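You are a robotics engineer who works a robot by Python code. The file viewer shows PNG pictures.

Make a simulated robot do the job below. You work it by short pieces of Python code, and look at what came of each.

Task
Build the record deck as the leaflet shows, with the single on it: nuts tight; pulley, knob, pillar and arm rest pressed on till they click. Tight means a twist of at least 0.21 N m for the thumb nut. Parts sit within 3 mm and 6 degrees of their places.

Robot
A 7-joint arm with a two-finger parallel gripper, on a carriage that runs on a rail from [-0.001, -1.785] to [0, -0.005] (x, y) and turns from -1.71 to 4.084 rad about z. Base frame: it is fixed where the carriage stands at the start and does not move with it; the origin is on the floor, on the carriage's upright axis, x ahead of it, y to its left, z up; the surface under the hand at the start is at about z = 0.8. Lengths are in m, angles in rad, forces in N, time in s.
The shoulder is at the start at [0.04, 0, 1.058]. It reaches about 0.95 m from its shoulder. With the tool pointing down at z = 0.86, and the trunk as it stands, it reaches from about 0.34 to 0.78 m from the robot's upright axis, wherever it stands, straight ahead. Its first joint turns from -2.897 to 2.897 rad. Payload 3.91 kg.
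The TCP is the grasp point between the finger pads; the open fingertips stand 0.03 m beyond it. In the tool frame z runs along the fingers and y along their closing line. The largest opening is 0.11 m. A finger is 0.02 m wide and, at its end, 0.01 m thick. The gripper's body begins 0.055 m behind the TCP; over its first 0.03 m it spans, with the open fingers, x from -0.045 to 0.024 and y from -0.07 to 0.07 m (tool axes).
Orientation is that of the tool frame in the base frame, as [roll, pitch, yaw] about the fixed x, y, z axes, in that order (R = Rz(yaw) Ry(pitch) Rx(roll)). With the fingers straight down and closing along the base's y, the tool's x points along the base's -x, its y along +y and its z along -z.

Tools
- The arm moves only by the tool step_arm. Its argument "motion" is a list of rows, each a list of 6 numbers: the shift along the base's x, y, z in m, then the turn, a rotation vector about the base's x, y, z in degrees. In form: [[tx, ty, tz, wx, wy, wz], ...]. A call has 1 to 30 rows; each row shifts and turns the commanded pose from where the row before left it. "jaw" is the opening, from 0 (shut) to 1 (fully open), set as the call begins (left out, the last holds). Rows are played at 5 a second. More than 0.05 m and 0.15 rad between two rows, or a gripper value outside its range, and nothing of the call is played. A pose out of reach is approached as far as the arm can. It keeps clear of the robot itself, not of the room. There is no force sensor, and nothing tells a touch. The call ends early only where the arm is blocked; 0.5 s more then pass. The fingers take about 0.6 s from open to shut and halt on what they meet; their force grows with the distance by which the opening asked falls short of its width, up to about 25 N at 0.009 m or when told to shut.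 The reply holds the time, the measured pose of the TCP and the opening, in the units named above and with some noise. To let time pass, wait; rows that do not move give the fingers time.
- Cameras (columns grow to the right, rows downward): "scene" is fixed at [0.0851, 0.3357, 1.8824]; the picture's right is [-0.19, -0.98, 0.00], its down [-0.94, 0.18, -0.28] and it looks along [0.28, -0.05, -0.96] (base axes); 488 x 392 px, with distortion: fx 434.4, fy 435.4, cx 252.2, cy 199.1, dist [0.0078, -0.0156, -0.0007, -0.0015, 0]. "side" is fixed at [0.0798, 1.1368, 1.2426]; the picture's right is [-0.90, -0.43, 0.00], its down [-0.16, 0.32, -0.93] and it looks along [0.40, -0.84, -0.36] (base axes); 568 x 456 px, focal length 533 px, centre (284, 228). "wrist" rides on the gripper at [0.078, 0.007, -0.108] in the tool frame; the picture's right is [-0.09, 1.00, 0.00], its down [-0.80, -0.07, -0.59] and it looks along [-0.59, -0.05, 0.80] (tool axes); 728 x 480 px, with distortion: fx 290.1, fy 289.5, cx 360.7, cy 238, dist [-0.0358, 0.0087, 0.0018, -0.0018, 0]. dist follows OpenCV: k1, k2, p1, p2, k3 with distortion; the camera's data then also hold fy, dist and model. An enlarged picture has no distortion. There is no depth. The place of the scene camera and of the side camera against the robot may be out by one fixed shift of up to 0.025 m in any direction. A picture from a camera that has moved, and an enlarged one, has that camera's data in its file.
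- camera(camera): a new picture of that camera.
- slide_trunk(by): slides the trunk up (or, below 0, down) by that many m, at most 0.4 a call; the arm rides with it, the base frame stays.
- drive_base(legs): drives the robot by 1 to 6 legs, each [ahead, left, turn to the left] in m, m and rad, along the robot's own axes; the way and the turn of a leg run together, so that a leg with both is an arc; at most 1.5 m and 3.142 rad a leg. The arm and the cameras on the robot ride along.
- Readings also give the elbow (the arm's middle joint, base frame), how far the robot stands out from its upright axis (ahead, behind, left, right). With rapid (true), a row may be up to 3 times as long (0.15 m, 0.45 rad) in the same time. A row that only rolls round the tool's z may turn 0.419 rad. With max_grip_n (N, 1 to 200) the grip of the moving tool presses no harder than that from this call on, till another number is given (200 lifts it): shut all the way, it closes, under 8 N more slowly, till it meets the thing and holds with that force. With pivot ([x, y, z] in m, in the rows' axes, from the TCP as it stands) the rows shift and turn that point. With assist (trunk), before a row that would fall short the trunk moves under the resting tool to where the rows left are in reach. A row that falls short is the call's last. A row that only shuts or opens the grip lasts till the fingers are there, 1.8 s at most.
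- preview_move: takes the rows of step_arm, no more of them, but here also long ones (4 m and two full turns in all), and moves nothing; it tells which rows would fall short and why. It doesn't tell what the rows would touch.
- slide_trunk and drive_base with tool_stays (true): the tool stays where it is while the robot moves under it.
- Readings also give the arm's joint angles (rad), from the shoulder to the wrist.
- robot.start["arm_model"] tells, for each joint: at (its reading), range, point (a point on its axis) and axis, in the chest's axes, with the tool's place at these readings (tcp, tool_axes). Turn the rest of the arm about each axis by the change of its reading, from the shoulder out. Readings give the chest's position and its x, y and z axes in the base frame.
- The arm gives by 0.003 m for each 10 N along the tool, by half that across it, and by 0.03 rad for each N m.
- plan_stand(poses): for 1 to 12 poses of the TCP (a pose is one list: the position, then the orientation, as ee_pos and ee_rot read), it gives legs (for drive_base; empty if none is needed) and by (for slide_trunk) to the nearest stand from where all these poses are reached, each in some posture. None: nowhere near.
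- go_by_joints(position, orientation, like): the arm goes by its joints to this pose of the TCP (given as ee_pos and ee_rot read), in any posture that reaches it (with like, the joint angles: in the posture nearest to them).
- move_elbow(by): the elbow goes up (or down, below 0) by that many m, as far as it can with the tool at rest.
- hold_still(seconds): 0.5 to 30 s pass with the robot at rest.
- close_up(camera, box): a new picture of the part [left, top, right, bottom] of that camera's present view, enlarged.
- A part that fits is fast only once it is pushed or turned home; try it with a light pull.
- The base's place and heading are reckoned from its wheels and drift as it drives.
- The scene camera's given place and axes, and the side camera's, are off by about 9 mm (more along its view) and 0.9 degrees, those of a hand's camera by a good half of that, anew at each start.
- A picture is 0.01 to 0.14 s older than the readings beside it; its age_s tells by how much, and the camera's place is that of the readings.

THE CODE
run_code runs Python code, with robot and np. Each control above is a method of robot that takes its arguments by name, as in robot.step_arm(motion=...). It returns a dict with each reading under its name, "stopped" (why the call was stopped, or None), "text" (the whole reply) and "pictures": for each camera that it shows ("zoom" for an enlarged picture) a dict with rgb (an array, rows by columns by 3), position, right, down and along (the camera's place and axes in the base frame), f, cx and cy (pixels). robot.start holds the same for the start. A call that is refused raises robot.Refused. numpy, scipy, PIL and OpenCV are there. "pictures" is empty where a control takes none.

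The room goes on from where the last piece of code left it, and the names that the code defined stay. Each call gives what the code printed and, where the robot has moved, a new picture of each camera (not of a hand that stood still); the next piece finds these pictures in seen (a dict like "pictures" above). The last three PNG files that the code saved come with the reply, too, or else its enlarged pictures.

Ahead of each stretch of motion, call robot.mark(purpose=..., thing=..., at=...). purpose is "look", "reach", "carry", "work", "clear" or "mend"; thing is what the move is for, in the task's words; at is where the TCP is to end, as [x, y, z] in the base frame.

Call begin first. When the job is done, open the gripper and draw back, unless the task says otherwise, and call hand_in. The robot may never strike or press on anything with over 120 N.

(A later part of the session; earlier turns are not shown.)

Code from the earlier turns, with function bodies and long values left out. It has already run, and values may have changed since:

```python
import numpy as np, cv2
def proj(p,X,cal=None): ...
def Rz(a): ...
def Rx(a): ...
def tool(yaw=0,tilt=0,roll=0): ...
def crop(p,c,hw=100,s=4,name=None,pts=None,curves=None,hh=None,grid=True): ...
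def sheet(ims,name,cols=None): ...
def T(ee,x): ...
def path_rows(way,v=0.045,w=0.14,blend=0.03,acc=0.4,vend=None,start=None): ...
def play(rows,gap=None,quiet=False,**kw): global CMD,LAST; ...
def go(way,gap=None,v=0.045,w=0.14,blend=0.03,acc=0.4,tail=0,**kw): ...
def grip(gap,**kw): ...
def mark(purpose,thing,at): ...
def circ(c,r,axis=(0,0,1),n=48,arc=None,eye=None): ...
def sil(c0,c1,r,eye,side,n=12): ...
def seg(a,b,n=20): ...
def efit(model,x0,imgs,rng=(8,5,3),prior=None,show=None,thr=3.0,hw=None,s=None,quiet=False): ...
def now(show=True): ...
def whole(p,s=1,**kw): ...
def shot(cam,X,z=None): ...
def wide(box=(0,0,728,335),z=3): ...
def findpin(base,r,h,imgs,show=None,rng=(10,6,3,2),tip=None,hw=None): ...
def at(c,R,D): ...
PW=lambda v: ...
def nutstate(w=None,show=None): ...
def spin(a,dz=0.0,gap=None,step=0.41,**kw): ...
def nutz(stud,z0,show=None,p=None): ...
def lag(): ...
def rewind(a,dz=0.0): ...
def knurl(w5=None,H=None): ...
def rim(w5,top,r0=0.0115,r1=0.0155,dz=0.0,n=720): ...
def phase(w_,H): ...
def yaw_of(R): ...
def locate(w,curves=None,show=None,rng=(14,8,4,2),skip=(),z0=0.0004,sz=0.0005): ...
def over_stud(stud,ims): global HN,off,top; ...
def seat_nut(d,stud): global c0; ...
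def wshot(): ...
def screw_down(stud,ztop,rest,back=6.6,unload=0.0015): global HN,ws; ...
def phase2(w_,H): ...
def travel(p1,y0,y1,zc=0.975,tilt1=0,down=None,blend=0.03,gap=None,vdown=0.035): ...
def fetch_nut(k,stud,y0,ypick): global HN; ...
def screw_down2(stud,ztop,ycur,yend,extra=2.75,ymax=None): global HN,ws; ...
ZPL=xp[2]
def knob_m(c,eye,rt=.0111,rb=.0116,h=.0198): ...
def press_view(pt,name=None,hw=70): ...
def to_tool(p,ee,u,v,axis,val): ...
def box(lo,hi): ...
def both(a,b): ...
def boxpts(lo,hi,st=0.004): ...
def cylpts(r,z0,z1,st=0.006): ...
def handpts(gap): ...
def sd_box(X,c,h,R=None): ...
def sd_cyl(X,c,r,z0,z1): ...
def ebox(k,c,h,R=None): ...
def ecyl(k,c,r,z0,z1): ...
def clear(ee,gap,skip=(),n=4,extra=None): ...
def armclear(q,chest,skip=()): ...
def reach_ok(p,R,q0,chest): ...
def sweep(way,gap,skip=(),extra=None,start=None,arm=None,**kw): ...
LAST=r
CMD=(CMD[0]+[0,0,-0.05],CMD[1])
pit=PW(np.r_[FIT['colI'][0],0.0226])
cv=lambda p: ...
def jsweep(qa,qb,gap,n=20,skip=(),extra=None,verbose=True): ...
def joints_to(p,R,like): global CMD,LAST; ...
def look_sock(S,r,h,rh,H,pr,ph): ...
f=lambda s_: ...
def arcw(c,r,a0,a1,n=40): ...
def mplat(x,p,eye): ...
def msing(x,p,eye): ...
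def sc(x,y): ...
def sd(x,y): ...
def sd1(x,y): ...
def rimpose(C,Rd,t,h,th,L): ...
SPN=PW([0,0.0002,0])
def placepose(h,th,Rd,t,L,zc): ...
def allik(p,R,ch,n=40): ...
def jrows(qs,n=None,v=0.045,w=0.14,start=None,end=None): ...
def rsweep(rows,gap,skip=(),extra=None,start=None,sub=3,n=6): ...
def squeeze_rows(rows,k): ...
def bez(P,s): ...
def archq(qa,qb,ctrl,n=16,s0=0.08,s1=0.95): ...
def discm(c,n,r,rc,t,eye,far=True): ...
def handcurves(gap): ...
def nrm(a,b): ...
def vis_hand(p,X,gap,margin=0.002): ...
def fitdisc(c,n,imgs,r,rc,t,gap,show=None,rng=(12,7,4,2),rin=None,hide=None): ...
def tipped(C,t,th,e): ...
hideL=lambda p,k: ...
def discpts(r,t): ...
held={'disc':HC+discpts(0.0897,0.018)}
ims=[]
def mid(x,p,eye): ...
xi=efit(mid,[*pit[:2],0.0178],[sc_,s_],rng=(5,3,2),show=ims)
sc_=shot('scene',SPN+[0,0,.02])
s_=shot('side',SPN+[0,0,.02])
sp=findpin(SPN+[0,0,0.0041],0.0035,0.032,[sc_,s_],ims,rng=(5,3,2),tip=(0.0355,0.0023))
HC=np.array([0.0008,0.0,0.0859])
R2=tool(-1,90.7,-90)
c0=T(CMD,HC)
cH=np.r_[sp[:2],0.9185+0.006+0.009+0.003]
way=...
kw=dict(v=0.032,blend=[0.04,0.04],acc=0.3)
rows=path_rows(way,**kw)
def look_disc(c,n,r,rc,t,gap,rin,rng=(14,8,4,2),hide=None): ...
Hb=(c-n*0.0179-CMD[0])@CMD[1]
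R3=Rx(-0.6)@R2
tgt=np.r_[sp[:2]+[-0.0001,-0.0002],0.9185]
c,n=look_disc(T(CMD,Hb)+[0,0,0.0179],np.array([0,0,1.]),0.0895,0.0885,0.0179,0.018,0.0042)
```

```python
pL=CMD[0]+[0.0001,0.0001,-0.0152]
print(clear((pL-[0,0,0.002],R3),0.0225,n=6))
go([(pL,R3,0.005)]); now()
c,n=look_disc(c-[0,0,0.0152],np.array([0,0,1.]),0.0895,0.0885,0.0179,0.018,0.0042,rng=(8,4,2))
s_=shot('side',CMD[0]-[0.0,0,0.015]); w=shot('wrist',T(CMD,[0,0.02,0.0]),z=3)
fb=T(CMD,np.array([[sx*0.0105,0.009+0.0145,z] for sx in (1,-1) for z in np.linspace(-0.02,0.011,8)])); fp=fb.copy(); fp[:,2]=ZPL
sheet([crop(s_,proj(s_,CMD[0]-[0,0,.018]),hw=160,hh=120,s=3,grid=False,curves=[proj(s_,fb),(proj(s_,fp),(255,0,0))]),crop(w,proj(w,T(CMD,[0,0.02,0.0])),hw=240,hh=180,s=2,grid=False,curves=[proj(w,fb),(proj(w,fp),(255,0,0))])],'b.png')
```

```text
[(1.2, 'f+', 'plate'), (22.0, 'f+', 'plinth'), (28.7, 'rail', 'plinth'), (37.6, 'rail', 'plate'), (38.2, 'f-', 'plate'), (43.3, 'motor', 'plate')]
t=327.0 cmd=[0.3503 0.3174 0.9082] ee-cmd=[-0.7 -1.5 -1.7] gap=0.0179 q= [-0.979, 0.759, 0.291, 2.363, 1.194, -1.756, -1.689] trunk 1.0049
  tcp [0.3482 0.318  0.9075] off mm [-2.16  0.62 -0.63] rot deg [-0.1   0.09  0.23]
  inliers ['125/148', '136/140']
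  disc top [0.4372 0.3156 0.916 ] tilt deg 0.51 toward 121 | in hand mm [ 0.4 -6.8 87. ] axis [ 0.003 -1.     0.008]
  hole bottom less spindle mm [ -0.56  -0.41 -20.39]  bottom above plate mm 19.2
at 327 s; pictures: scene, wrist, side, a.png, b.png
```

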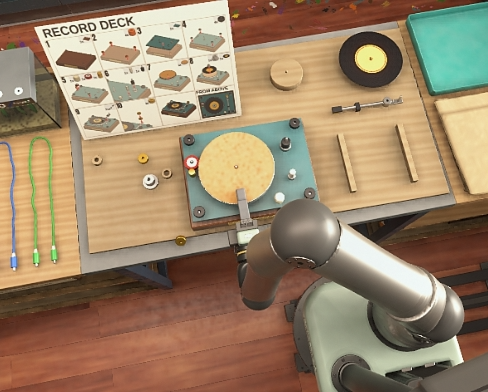

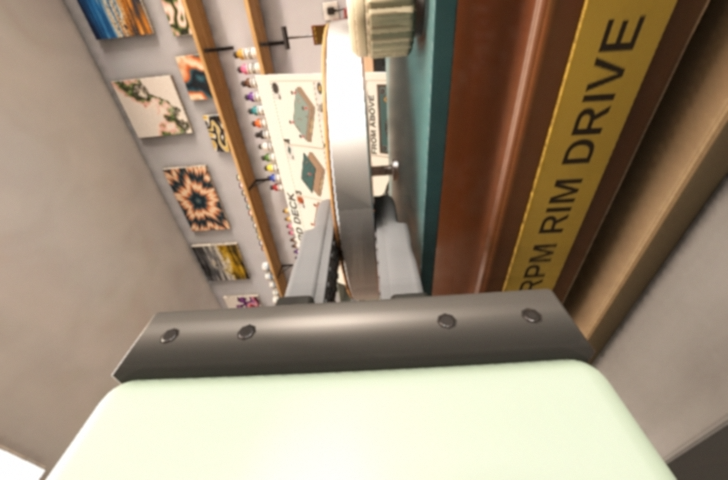

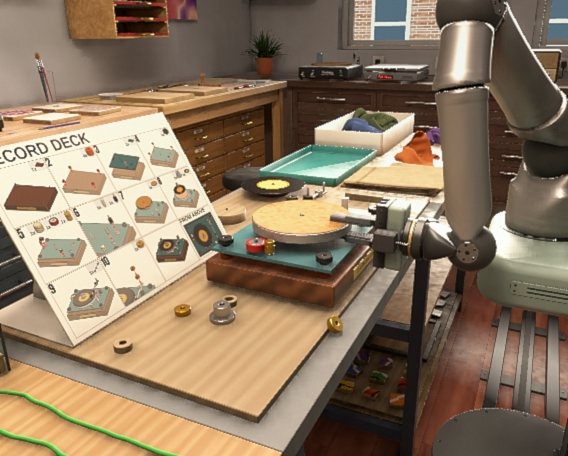

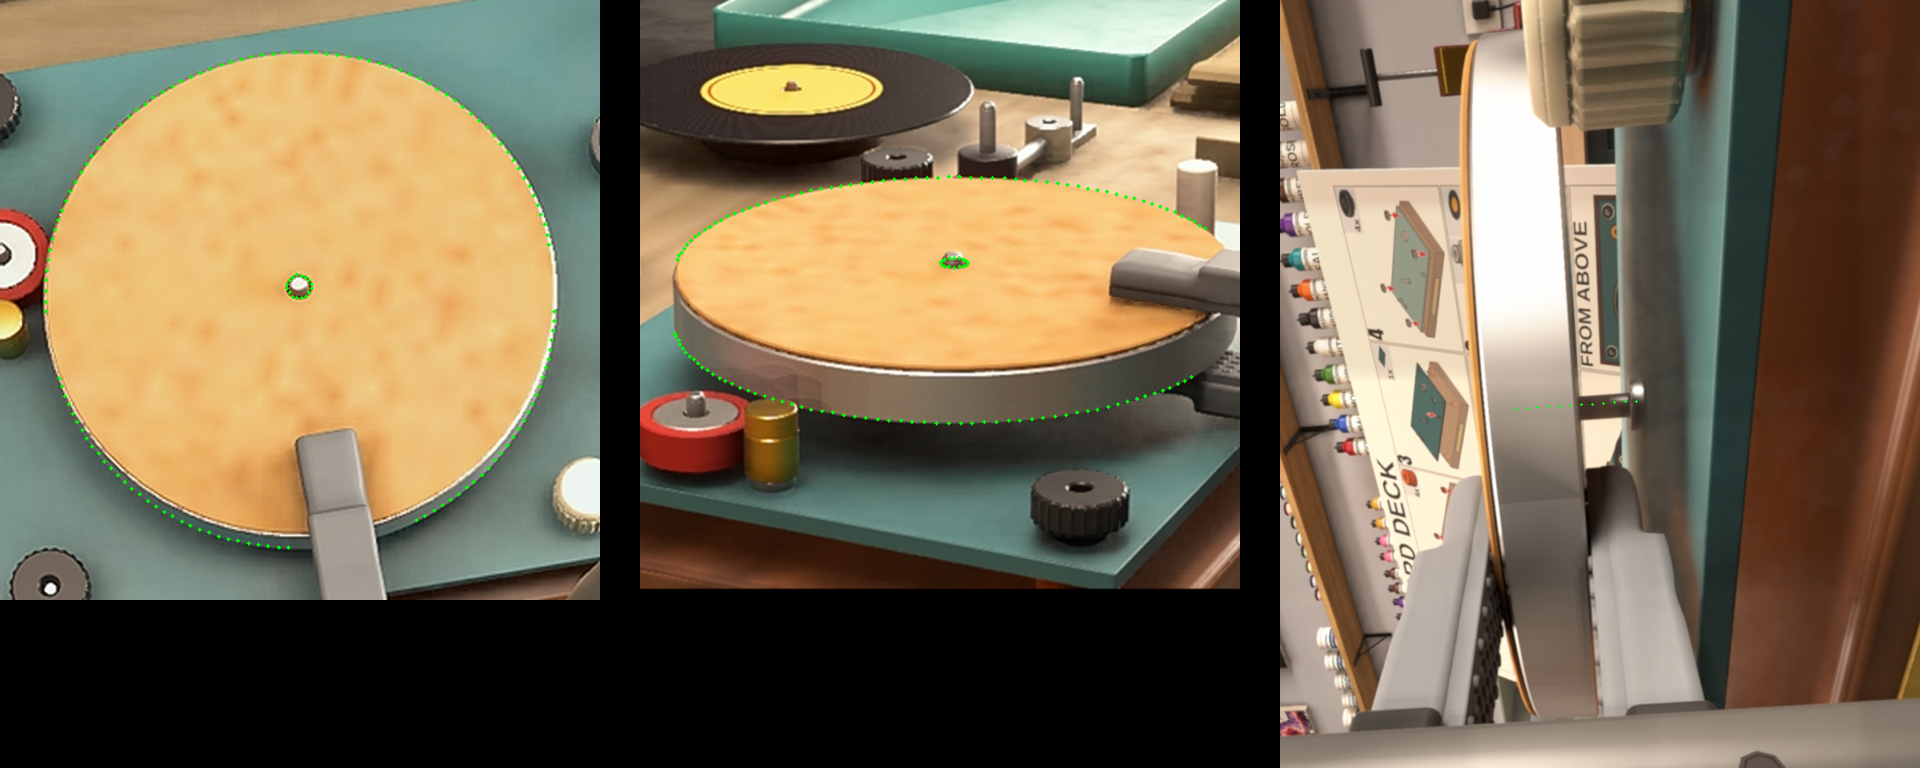

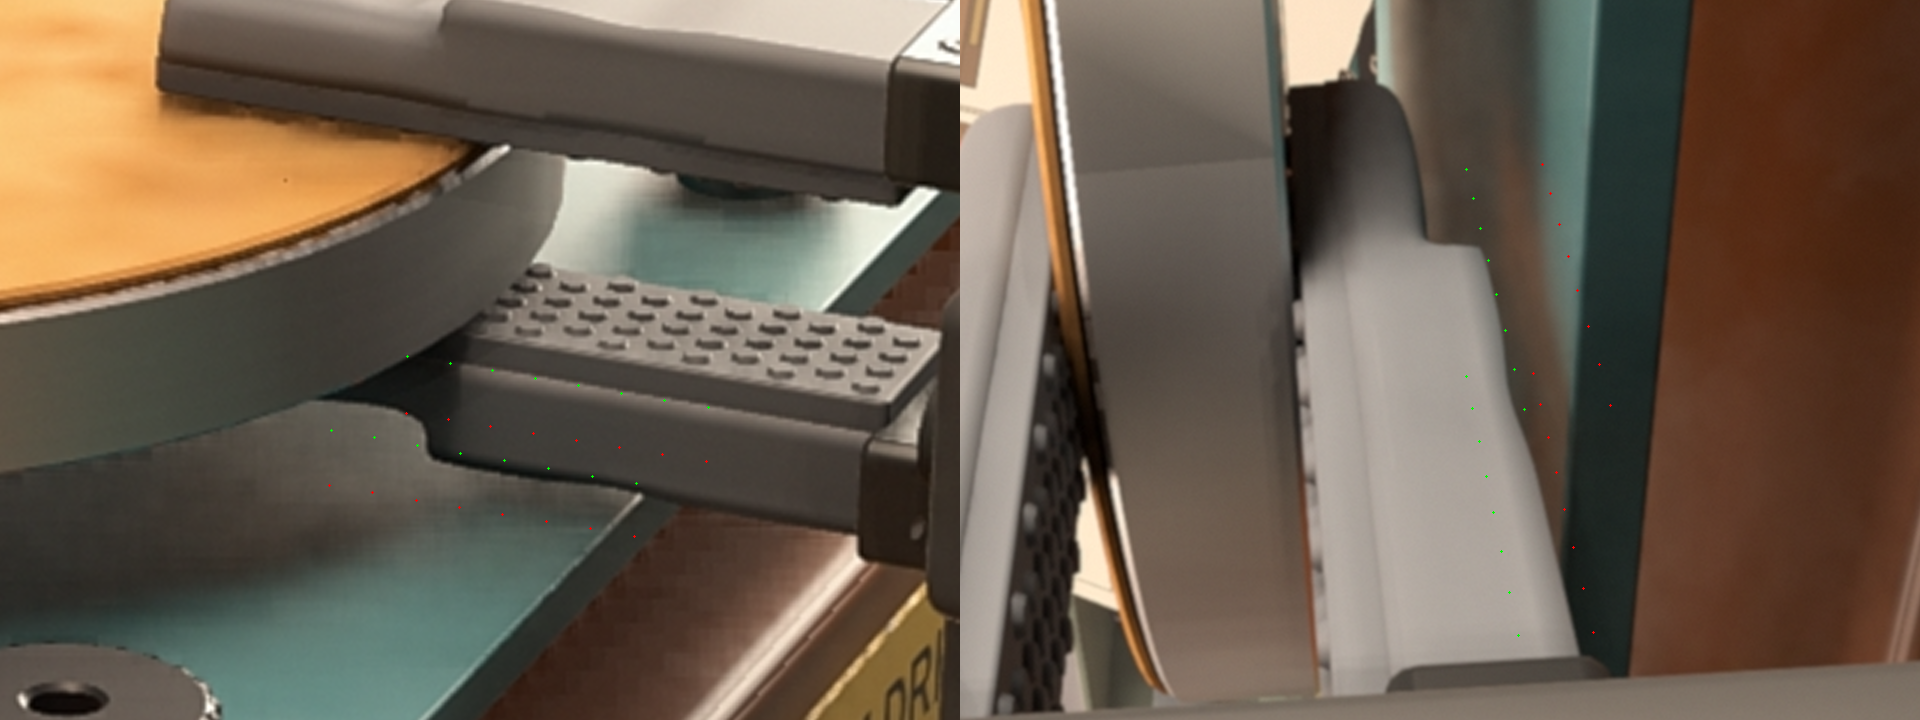

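```python
mark('clear','platter',CMD[0]-R3[:,2]*0.045)
grip(0.0235); now()
c,n=look_disc(c-[0,0,0.004],nrm(0.03,0),0.0895,0.0885,0.0179,0.0235,0.0042,rng=(16,10,6,3,2))
```

```text
t=327.6 cmd=[0.3503 0.3174 0.9082] ee-cmd=[-0.4 -1.1 -1.4] gap=0.0263 q= [-0.97, 0.744, 0.302, 2.367, 1.196, -1.726, -1.705] trunk 1.0049
  tcp [0.3483 0.3183 0.9084] off mm [-2.05  0.87  0.27] rot deg [-0.07  1.47  0.26]
  inliers ['123/148', '121/136']
  disc top [0.4385 0.316  0.9066] tilt deg 5.18 toward 15 | in hand mm [-0.2  2.7 88.2] axis [-0.015 -0.995  0.099]
  hole bottom less spindle mm [ -0.86  -0.26 -29.74]  bottom above plate mm 9.9
at 328 s; pictures: scene, wrist, side, a.png
```

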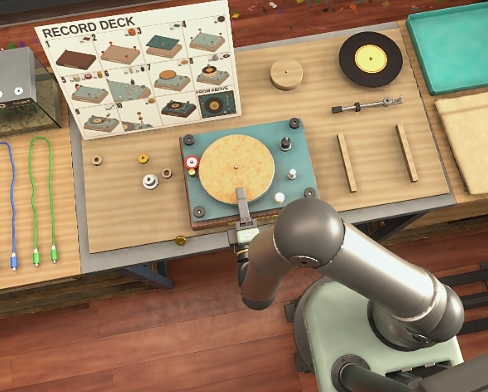

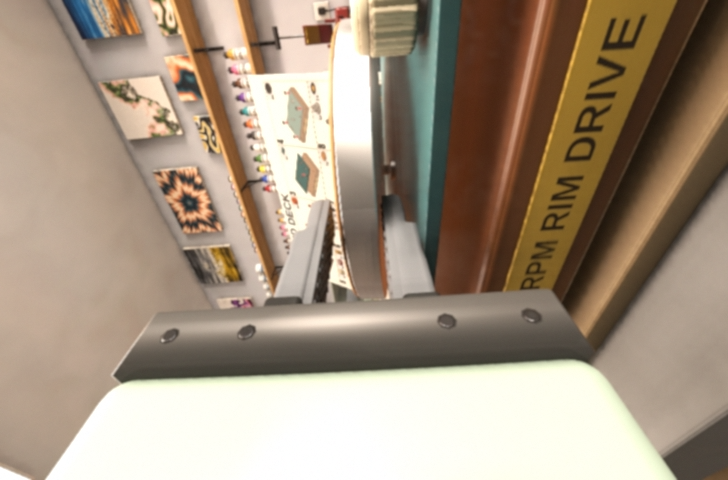

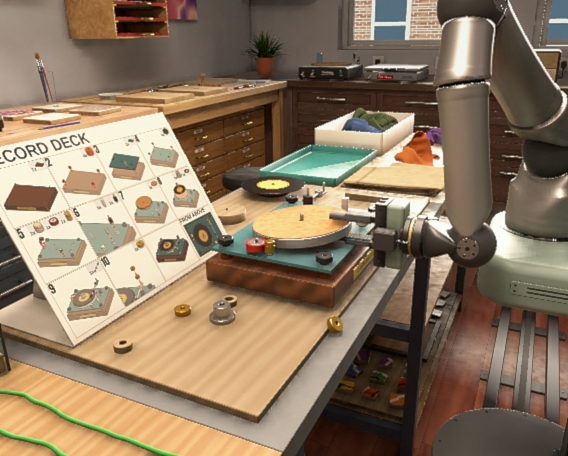

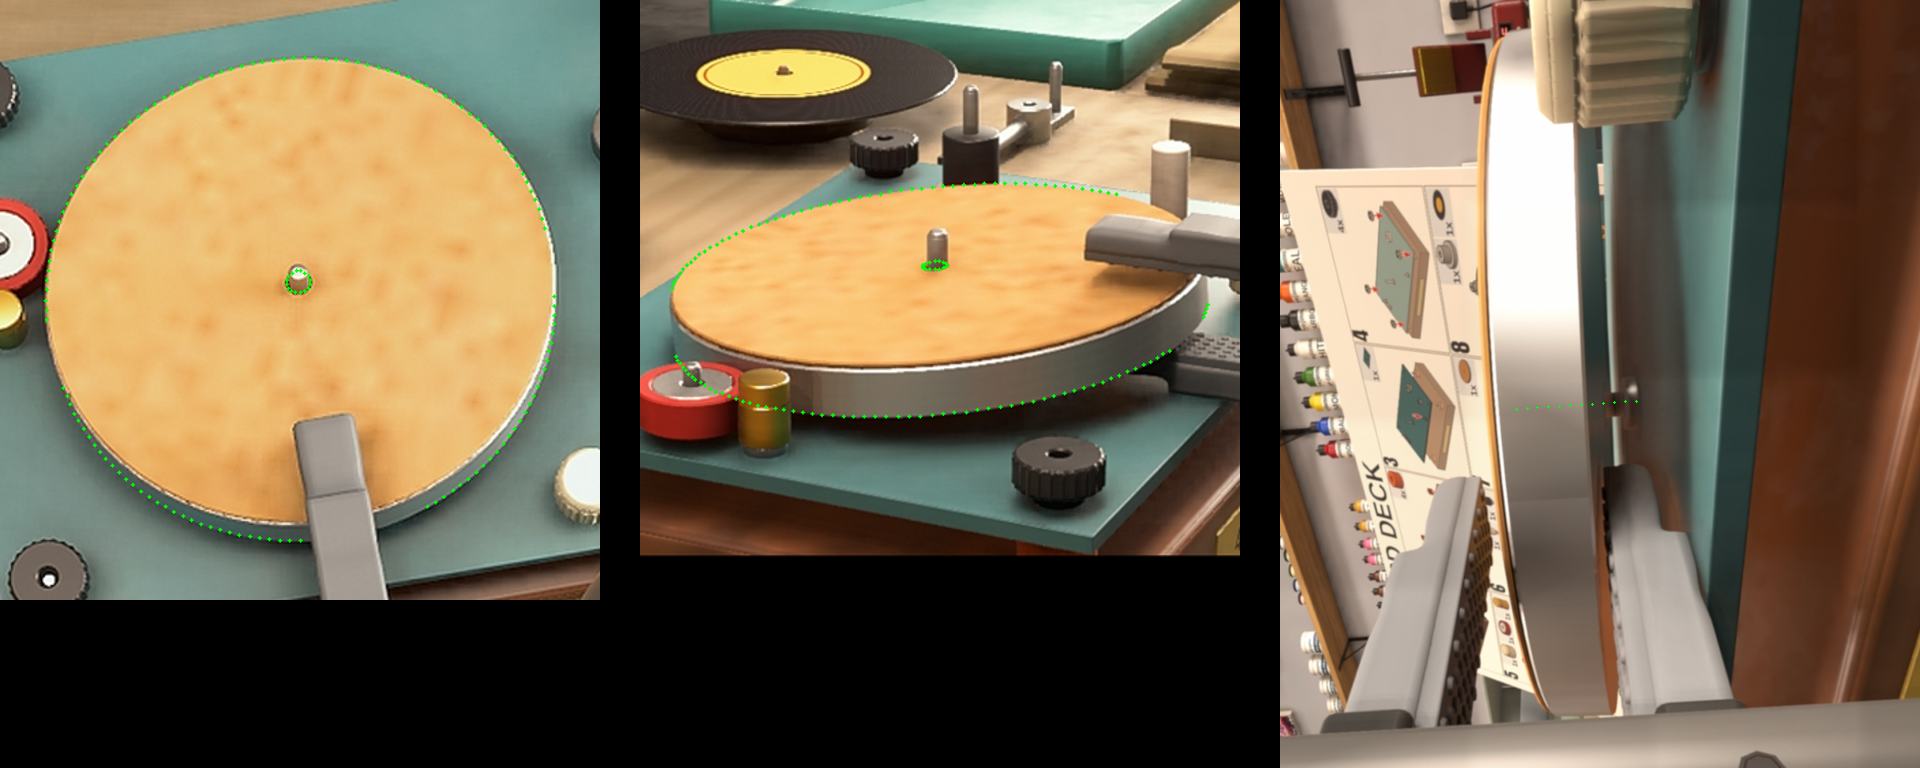

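```python
s_=shot('side',CMD[0]-[0.0,0,0.015]); w=shot('wrist',T(CMD,[0,0.02,0.01]),z=4.5)
sheet([crop(s_,proj(s_,CMD[0]-[0,0,.012]),hw=160,hh=150,s=3,grid=False),crop(w,proj(w,T(CMD,[0,0.018,0.01])),hw=240,hh=225,s=2,grid=False)],'b.png')
for i in range(3): now()
print(LAST['text'])
w=wide(); whole(w,s=0.85,grid=False,name='a.png')
```

```text
tcp [0.3483 0.3183 0.9084] off mm [-2.05  0.87  0.27] rot deg [-0.07  1.47  0.26]
  tcp [0.3483 0.3183 0.9084] off mm [-2.05  0.87  0.27] rot deg [-0.07  1.47  0.26]
  tcp [0.3483 0.3183 0.9084] off mm [-2.05  0.87  0.27] rot deg [-0.07  1.47  0.26]
time_s: 327.6
ee_pos: [0.3499, 0.3163, 0.9068]
ee_rot: [-1.585, -0.011, -1.584]
finger_gap: 0.0263
joint angles: [-0.97, 0.744, 0.302, 2.367, 1.196, -1.726, -1.705]
elbow: [0.1906, 0.2432, 1.2613]
joints allow a turn about the tool's z of: [4.712, -1.396]
trunk travel left (down, up): [-0.453, 0.137]
robot x, y, heading: [-0.0019, -0.0005, 0.003]
stands out: [0.38, 0.209, 0.364, 1.995]
chest position: [-0.0001, -0.0006, 1.0049]
chest axes: [[1.0, 0.0, -0.0003], [0.0, 1.0, -0.0002], [0.0003, 0.0002, 1.0]]
at 328 s; pictures: b.png, a.png
```

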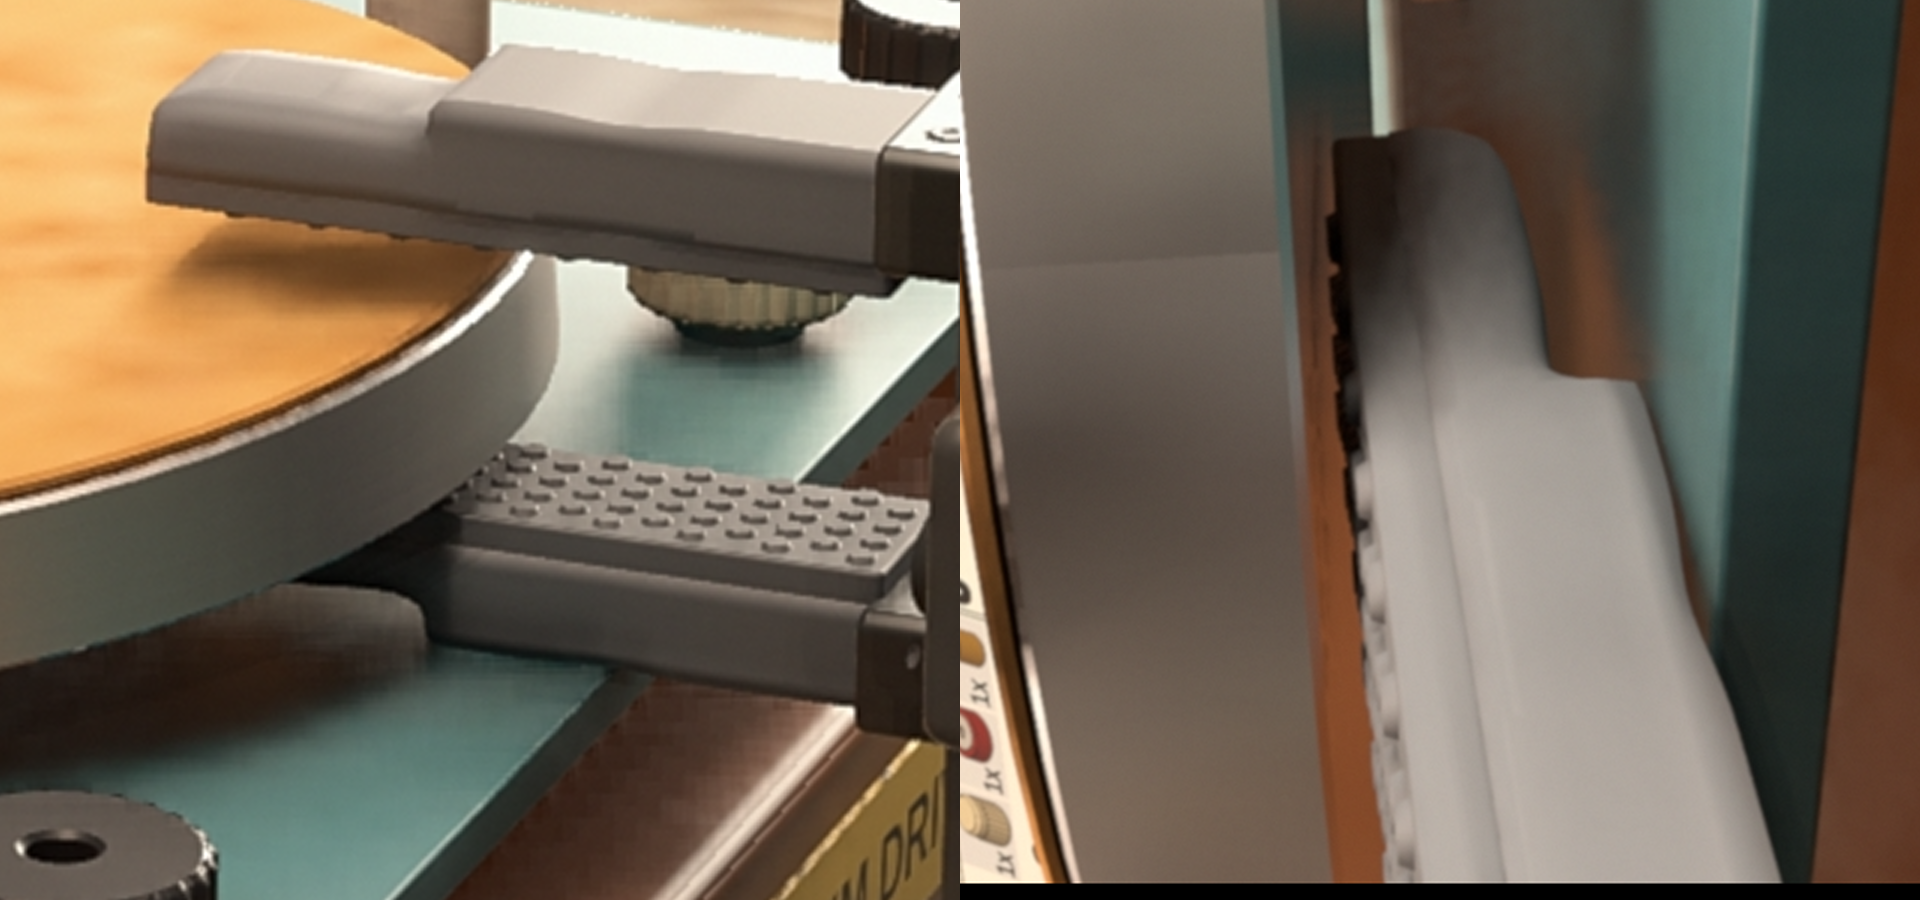

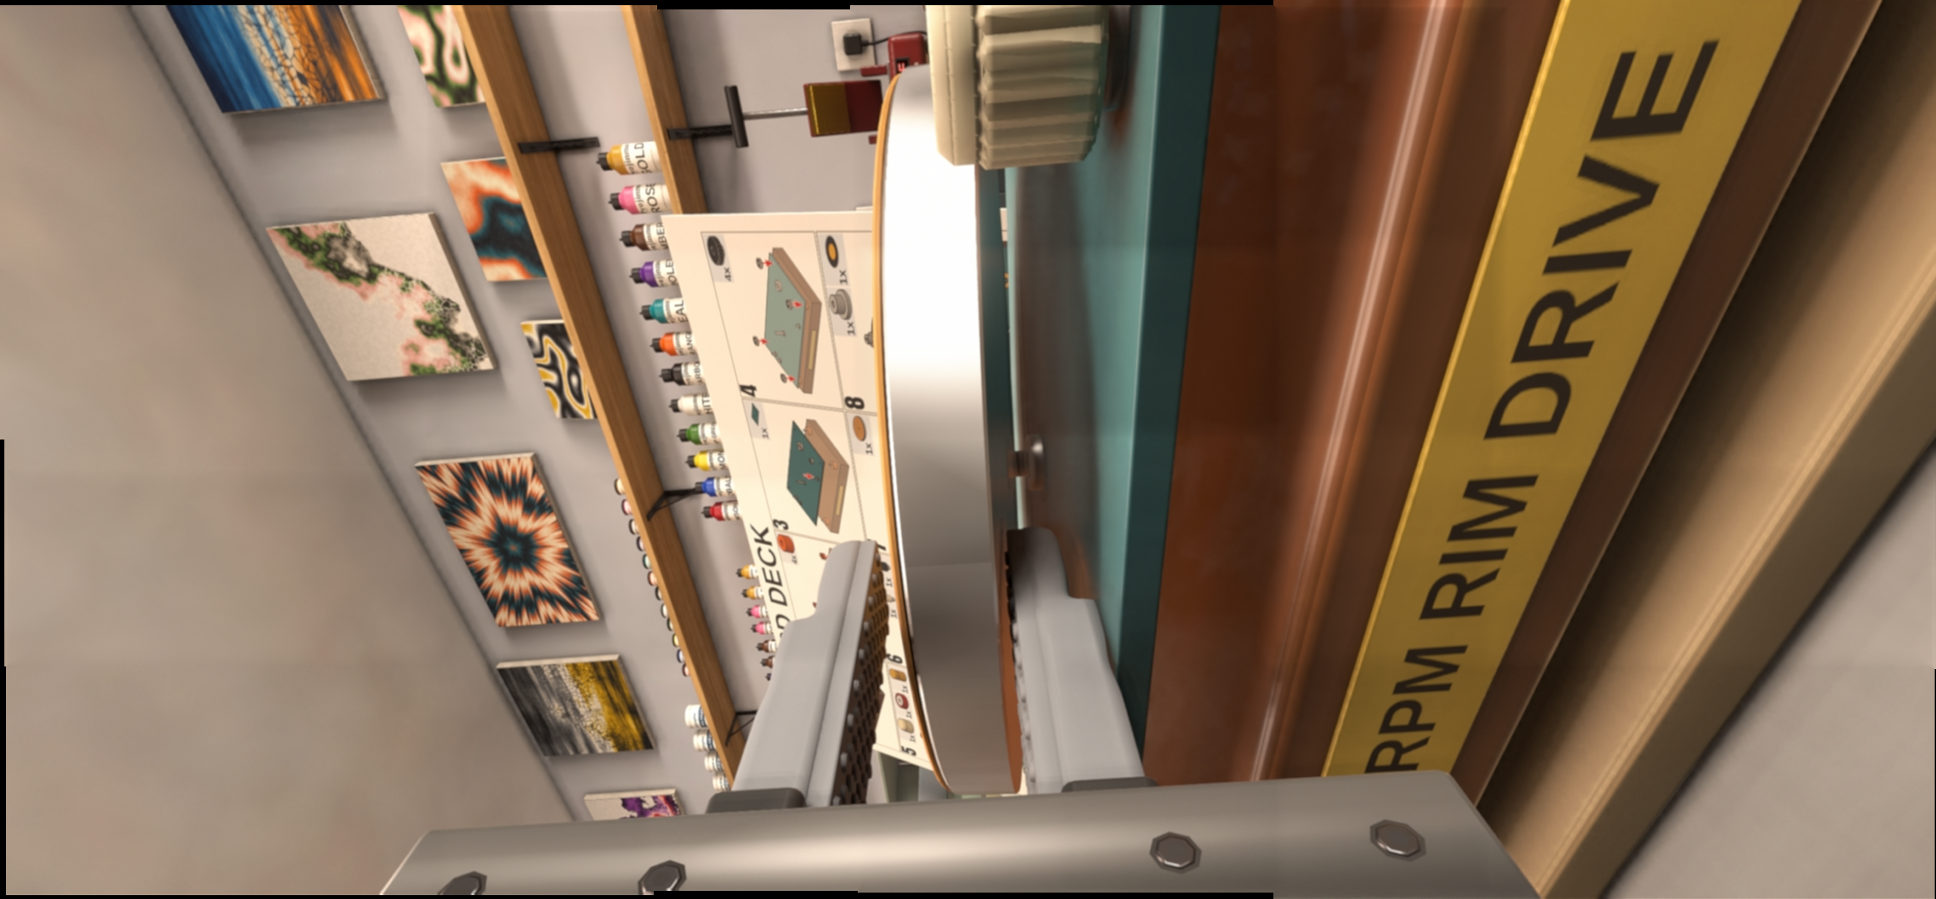

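```python
R4=Rx(-0.3)@tool(-1,85,-90)
p4=CMD[0]+[-0.003,0,-0.0010]
mark('clear','platter',p4-[0.042,0,0])
go([(p4,R4)],w=0.04); now()
c,n=look_disc(c,n,0.0895,0.0885,0.0179,0.0235,0.0042,rng=(12,8,5,3,2))
s_=shot('side',CMD[0]-[0.0,0,0.015]); w=shot('wrist',T(CMD,[0,0.02,0.01]),z=4.5)
sheet([crop(s_,proj(s_,CMD[0]-[0,0,.012]),hw=160,hh=150,s=3,grid=False),crop(w,proj(w,T(CMD,[0,0.018,0.01])),hw=240,hh=225,s=2,grid=False)],'b.png')
```

```text
t=328.8 cmd=[0.3473 0.3174 0.9072] ee-cmd=[-0.8 -0.7  1.1] gap=0.0247 q= [-0.953, 0.702, 0.332, 2.381, 1.216, -1.656, -1.733] trunk 1.005
  tcp [0.3464 0.3176 0.9088] off mm [-0.93  0.22  1.63] rot deg [-0.2  -0.25 -0.02]
  inliers ['124/152', '134/148']
  disc top [0.4384 0.316  0.9065] tilt deg 4.56 toward 19 | in hand mm [-0.2 -7.3 90.8] axis [-0.022 -1.    -0.012]
  hole bottom less spindle mm [ -0.7   -0.31 -29.8 ]  bottom above plate mm 9.8
at 329 s; pictures: scene, wrist, side, a.png, b.png
```

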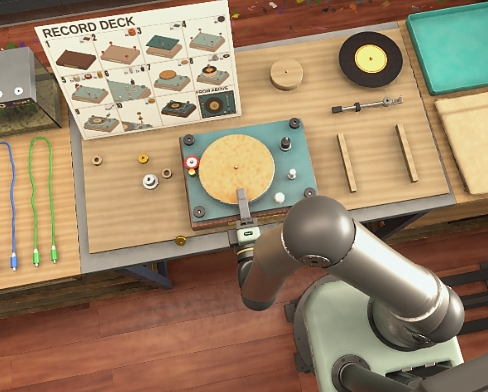

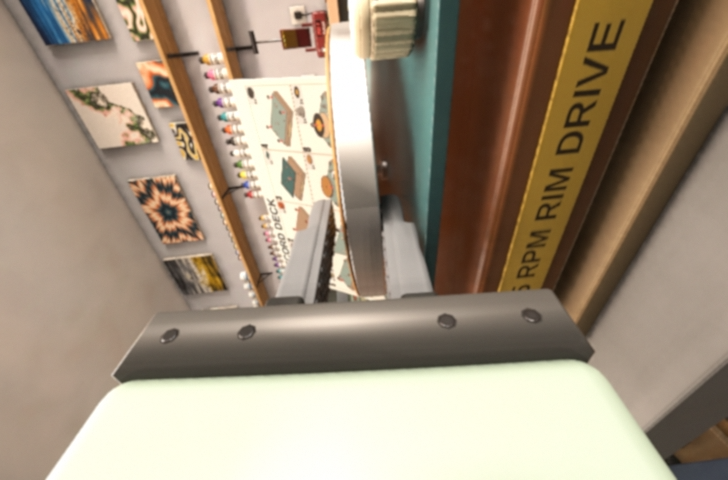

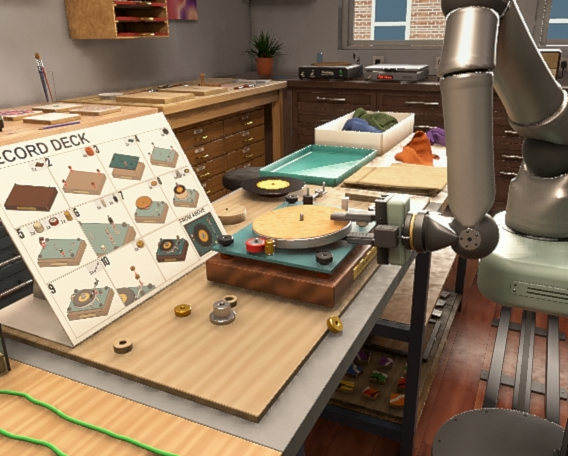

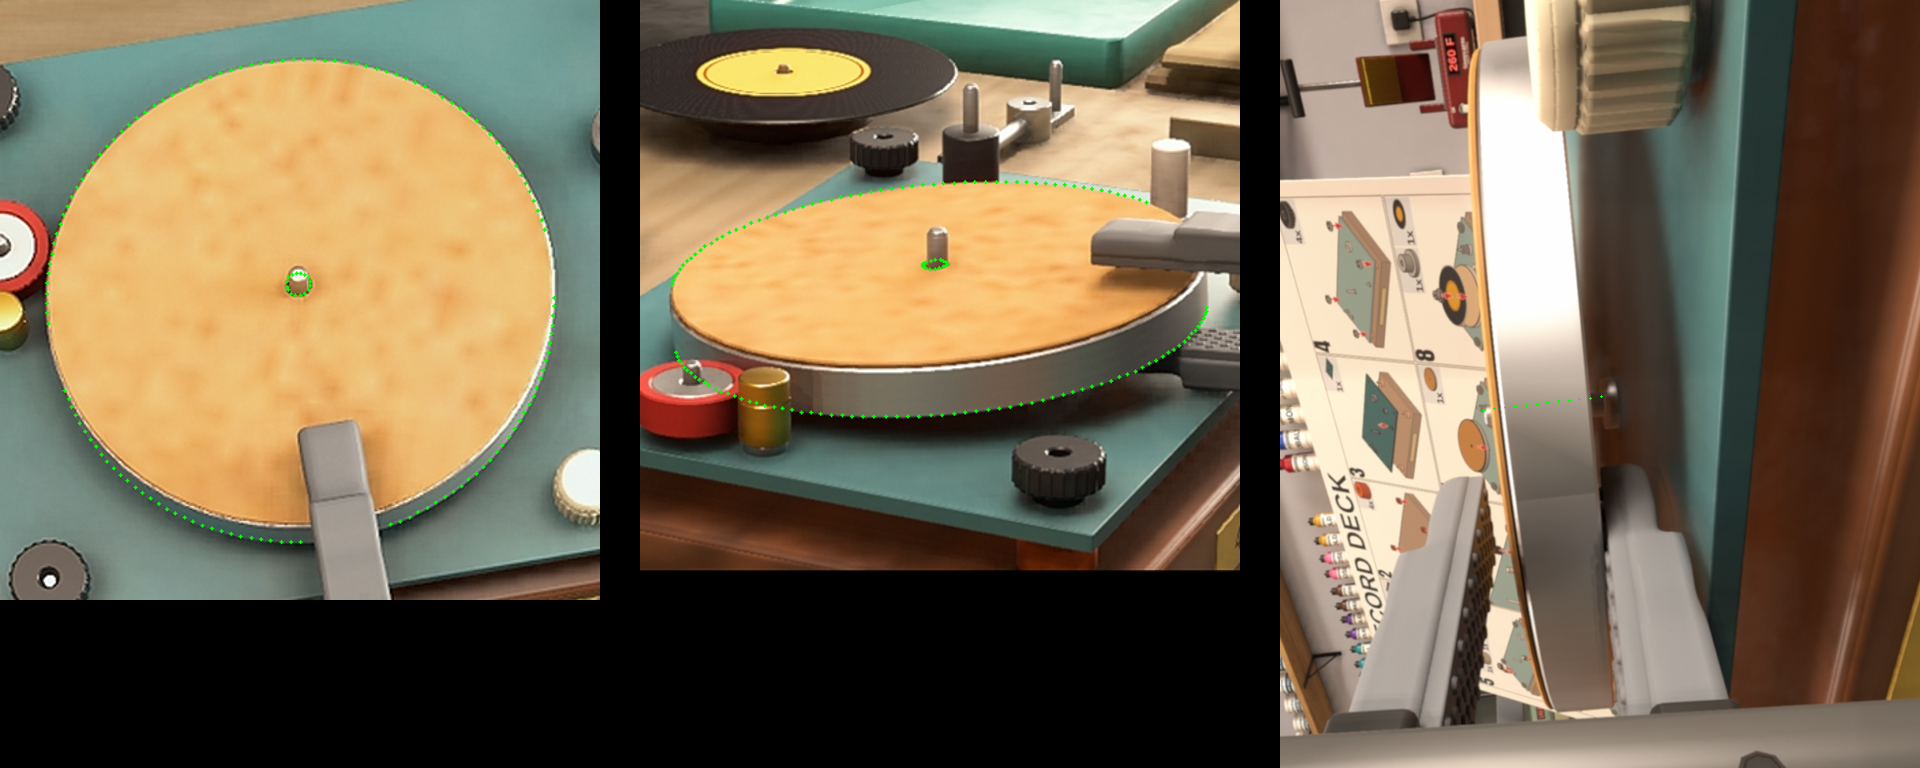

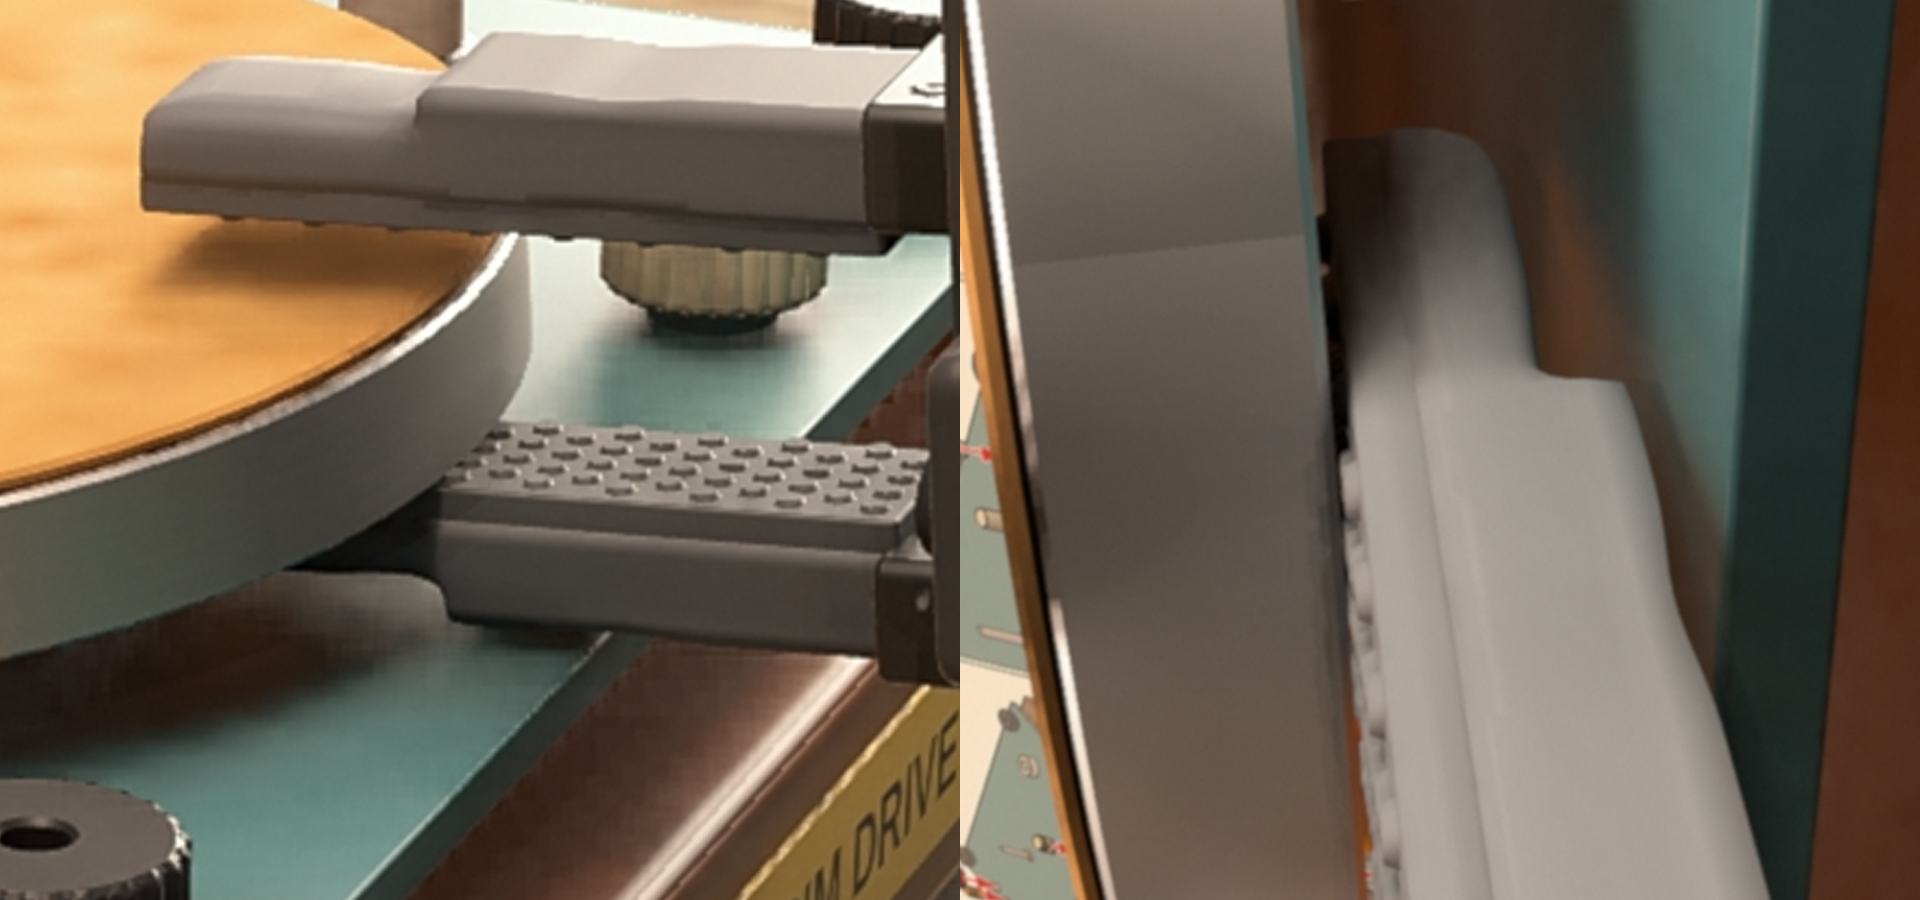

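```python
def deckcheck():
    sc_=shot('scene',SPN+[0.0,-0.09,0.0],z=2.2); s_=shot('side',SPN+[0,0.05,0],z=2.5)
    def m(x,p,eye):
        W=lambda v:(PW(v)-SPN)@Rz(x[2]*573).T+SPN+[x[0],x[1],0]
        if p['cam']=='scene': return [seg(W((0.1144,0.09,0)),W((0.1144,-0.15,0)),40),seg(W((0.08,-0.1807,0)),W((-0.07,-0.1807,0)),30),circ(W((0.0448,-0.1274,0.0114)),0.0136,arc=(-80,80),eye=eye,n=20)]
        return [seg(W((-0.1,0.1217,-0.0045)),W((0.11,0.1217,-0.0045)),40),seg(W((-0.1044,0.115,0)),W((-0.1044,0.03,0)),20)]
    x=efit(m,np.zeros(3),[sc_,s_],rng=(8,4,2)); print('  deck moved mm',np.round(x[:2]*1e3,2),'deg',round(x[2]*573,2)); return x
d0=deckcheck()
ex=-np.array([np.cos(np.radians(-1)),np.sin(np.radians(-1)),0]); p5=CMD[0].copy()
go([(p5+ex*0.015+[0,0,-0.0008],R4,0.004)]); now()
d1=deckcheck()
c,n=look_disc(c,n,0.0895,0.0885,0.0179,0.0235,0.0042,rng=(12,8,5,3,2))
```

```text
inliers ['73/90', '47/60']
  deck moved mm [0.32 0.82] deg 0.16
t=330.0 cmd=[0.3323 0.3177 0.9064] ee-cmd=[ 2.  -0.4 -0.8] gap=0.024 q= [-0.977, 0.707, 0.347, 2.391, 1.253, -1.679, -1.716] trunk 1.0049
  tcp [0.332  0.3177 0.908 ] off mm [-0.3   0.02  1.61] rot deg [-0.16 -0.37 -0.04]
  inliers ['79/90', '38/60']
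  deck moved mm [0.24 0.73] deg 0.13
  inliers ['127/152', '133/148']
  disc top [0.4384 0.316  0.9045] tilt deg 4.57 toward 19 | in hand mm [ -0.2  -7.4 105.9] axis [-0.022 -1.    -0.012]
  hole bottom less spindle mm [ -0.72  -0.3  -31.83]  bottom above plate mm 7.8
at 330 s; pictures: scene, wrist, side, a.png
```

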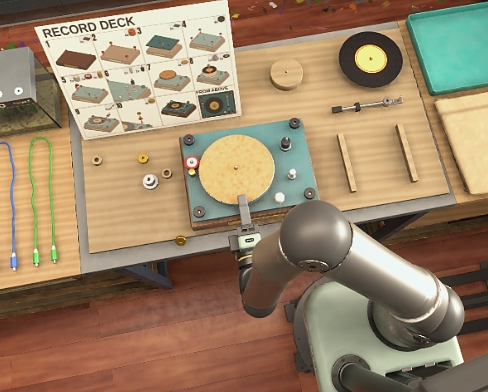

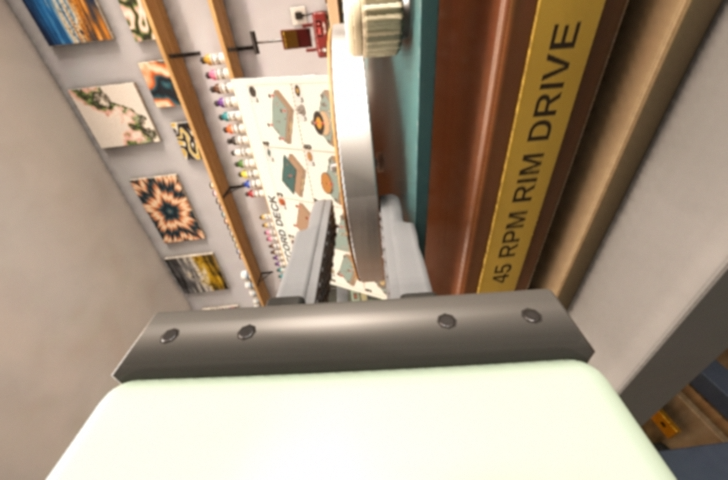

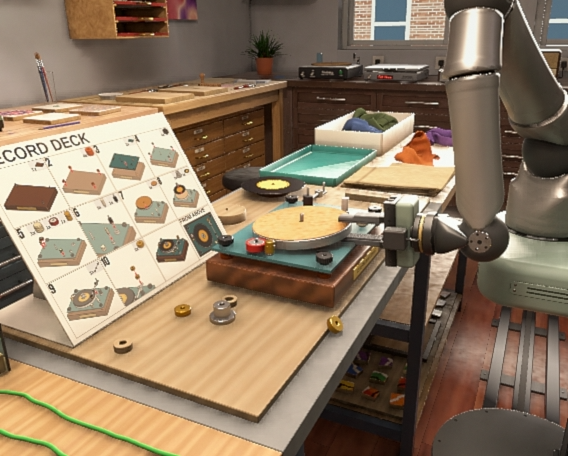

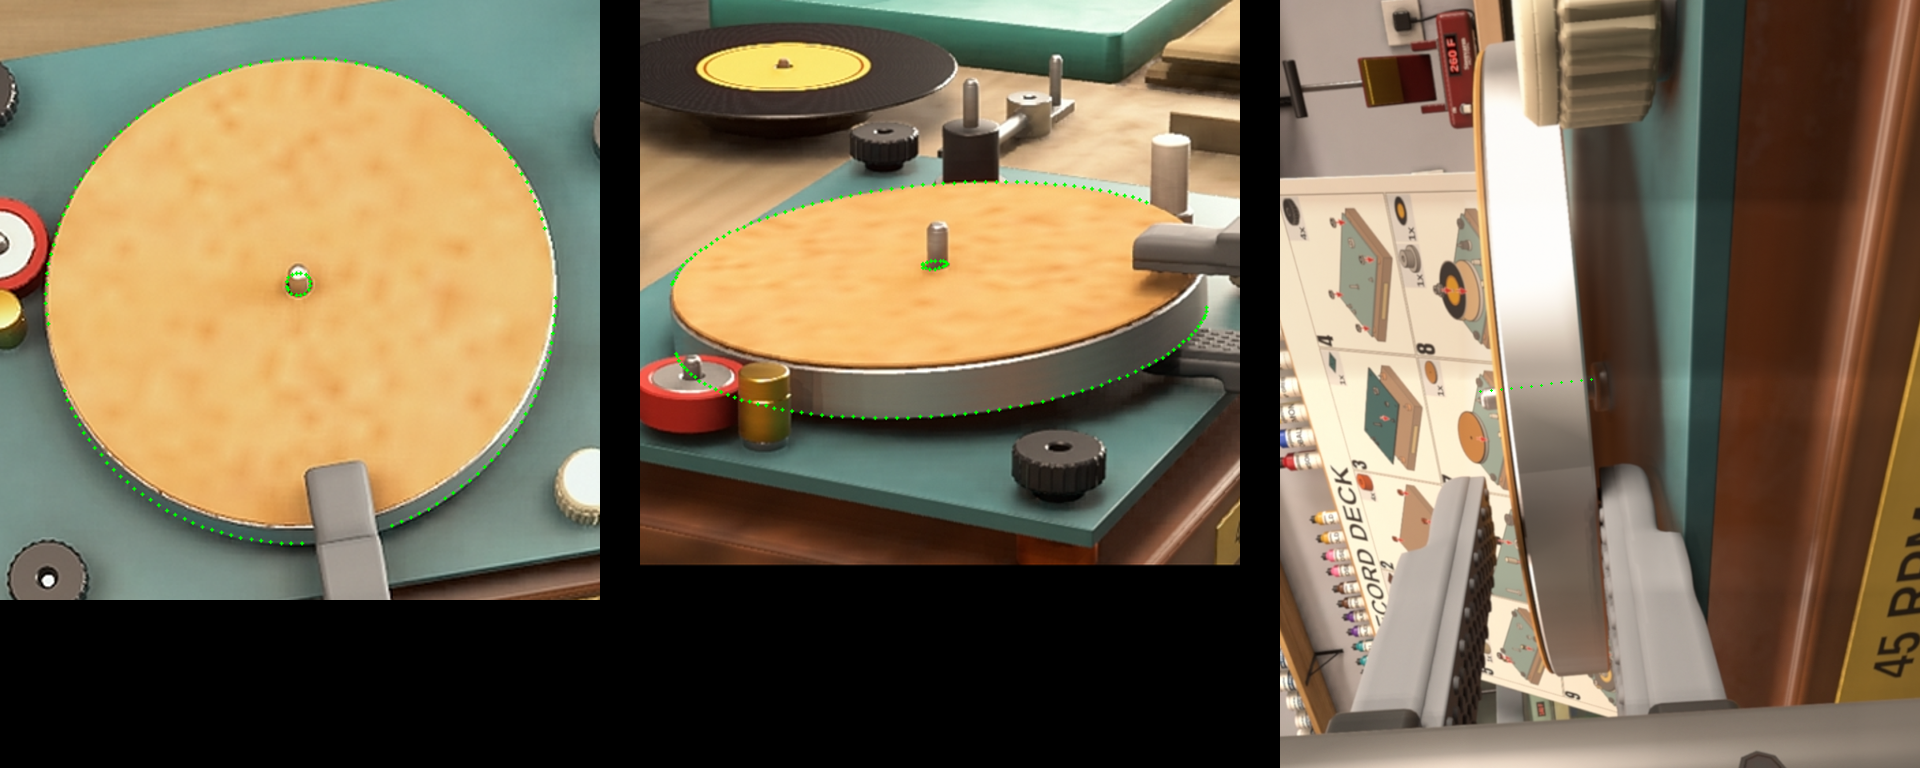

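```python
p6=CMD[0].copy()
go([(p6+ex*0.005,R4,0.004),(p6+ex*0.012+[0,0,-0.002],R4,0.003),(p6+ex*0.026+[0,0,-0.002],R4,0.004)],blend=0.002); now()
d1=deckcheck()
c,n=look_disc(np.r_[sp[:2],0.901],nrm(0,0),0.0895,0.0885,0.0179,0.0235,0.0042,rng=(12,8,5,3,2))
```

```text
t=332.5 cmd=[0.3063 0.3181 0.9044] ee-cmd=[-1.6 -0.4  0.7] gap=0.0233 q= [-1.026, 0.721, 0.379, 2.405, 1.323, -1.717, -1.686] trunk 1.005
  tcp [0.304  0.3179 0.9044] off mm [-2.33 -0.22  0.02] rot deg [-0.22 -0.32  0.13]
  inliers ['79/90', '41/60']
  deck moved mm [0.2  0.77] deg 0.14
  inliers ['115/148', '138/160']
  disc top [0.4378 0.3156 0.901 ] tilt deg 0.09 toward -93 | in hand mm [  0.3  -8.1 131.3] axis [ 0.007 -0.996 -0.087]
  hole bottom less spindle mm [ -0.04  -0.27 -35.4 ]  bottom above plate mm 4.2
at 332 s; pictures: scene, wrist, side, a.png
```

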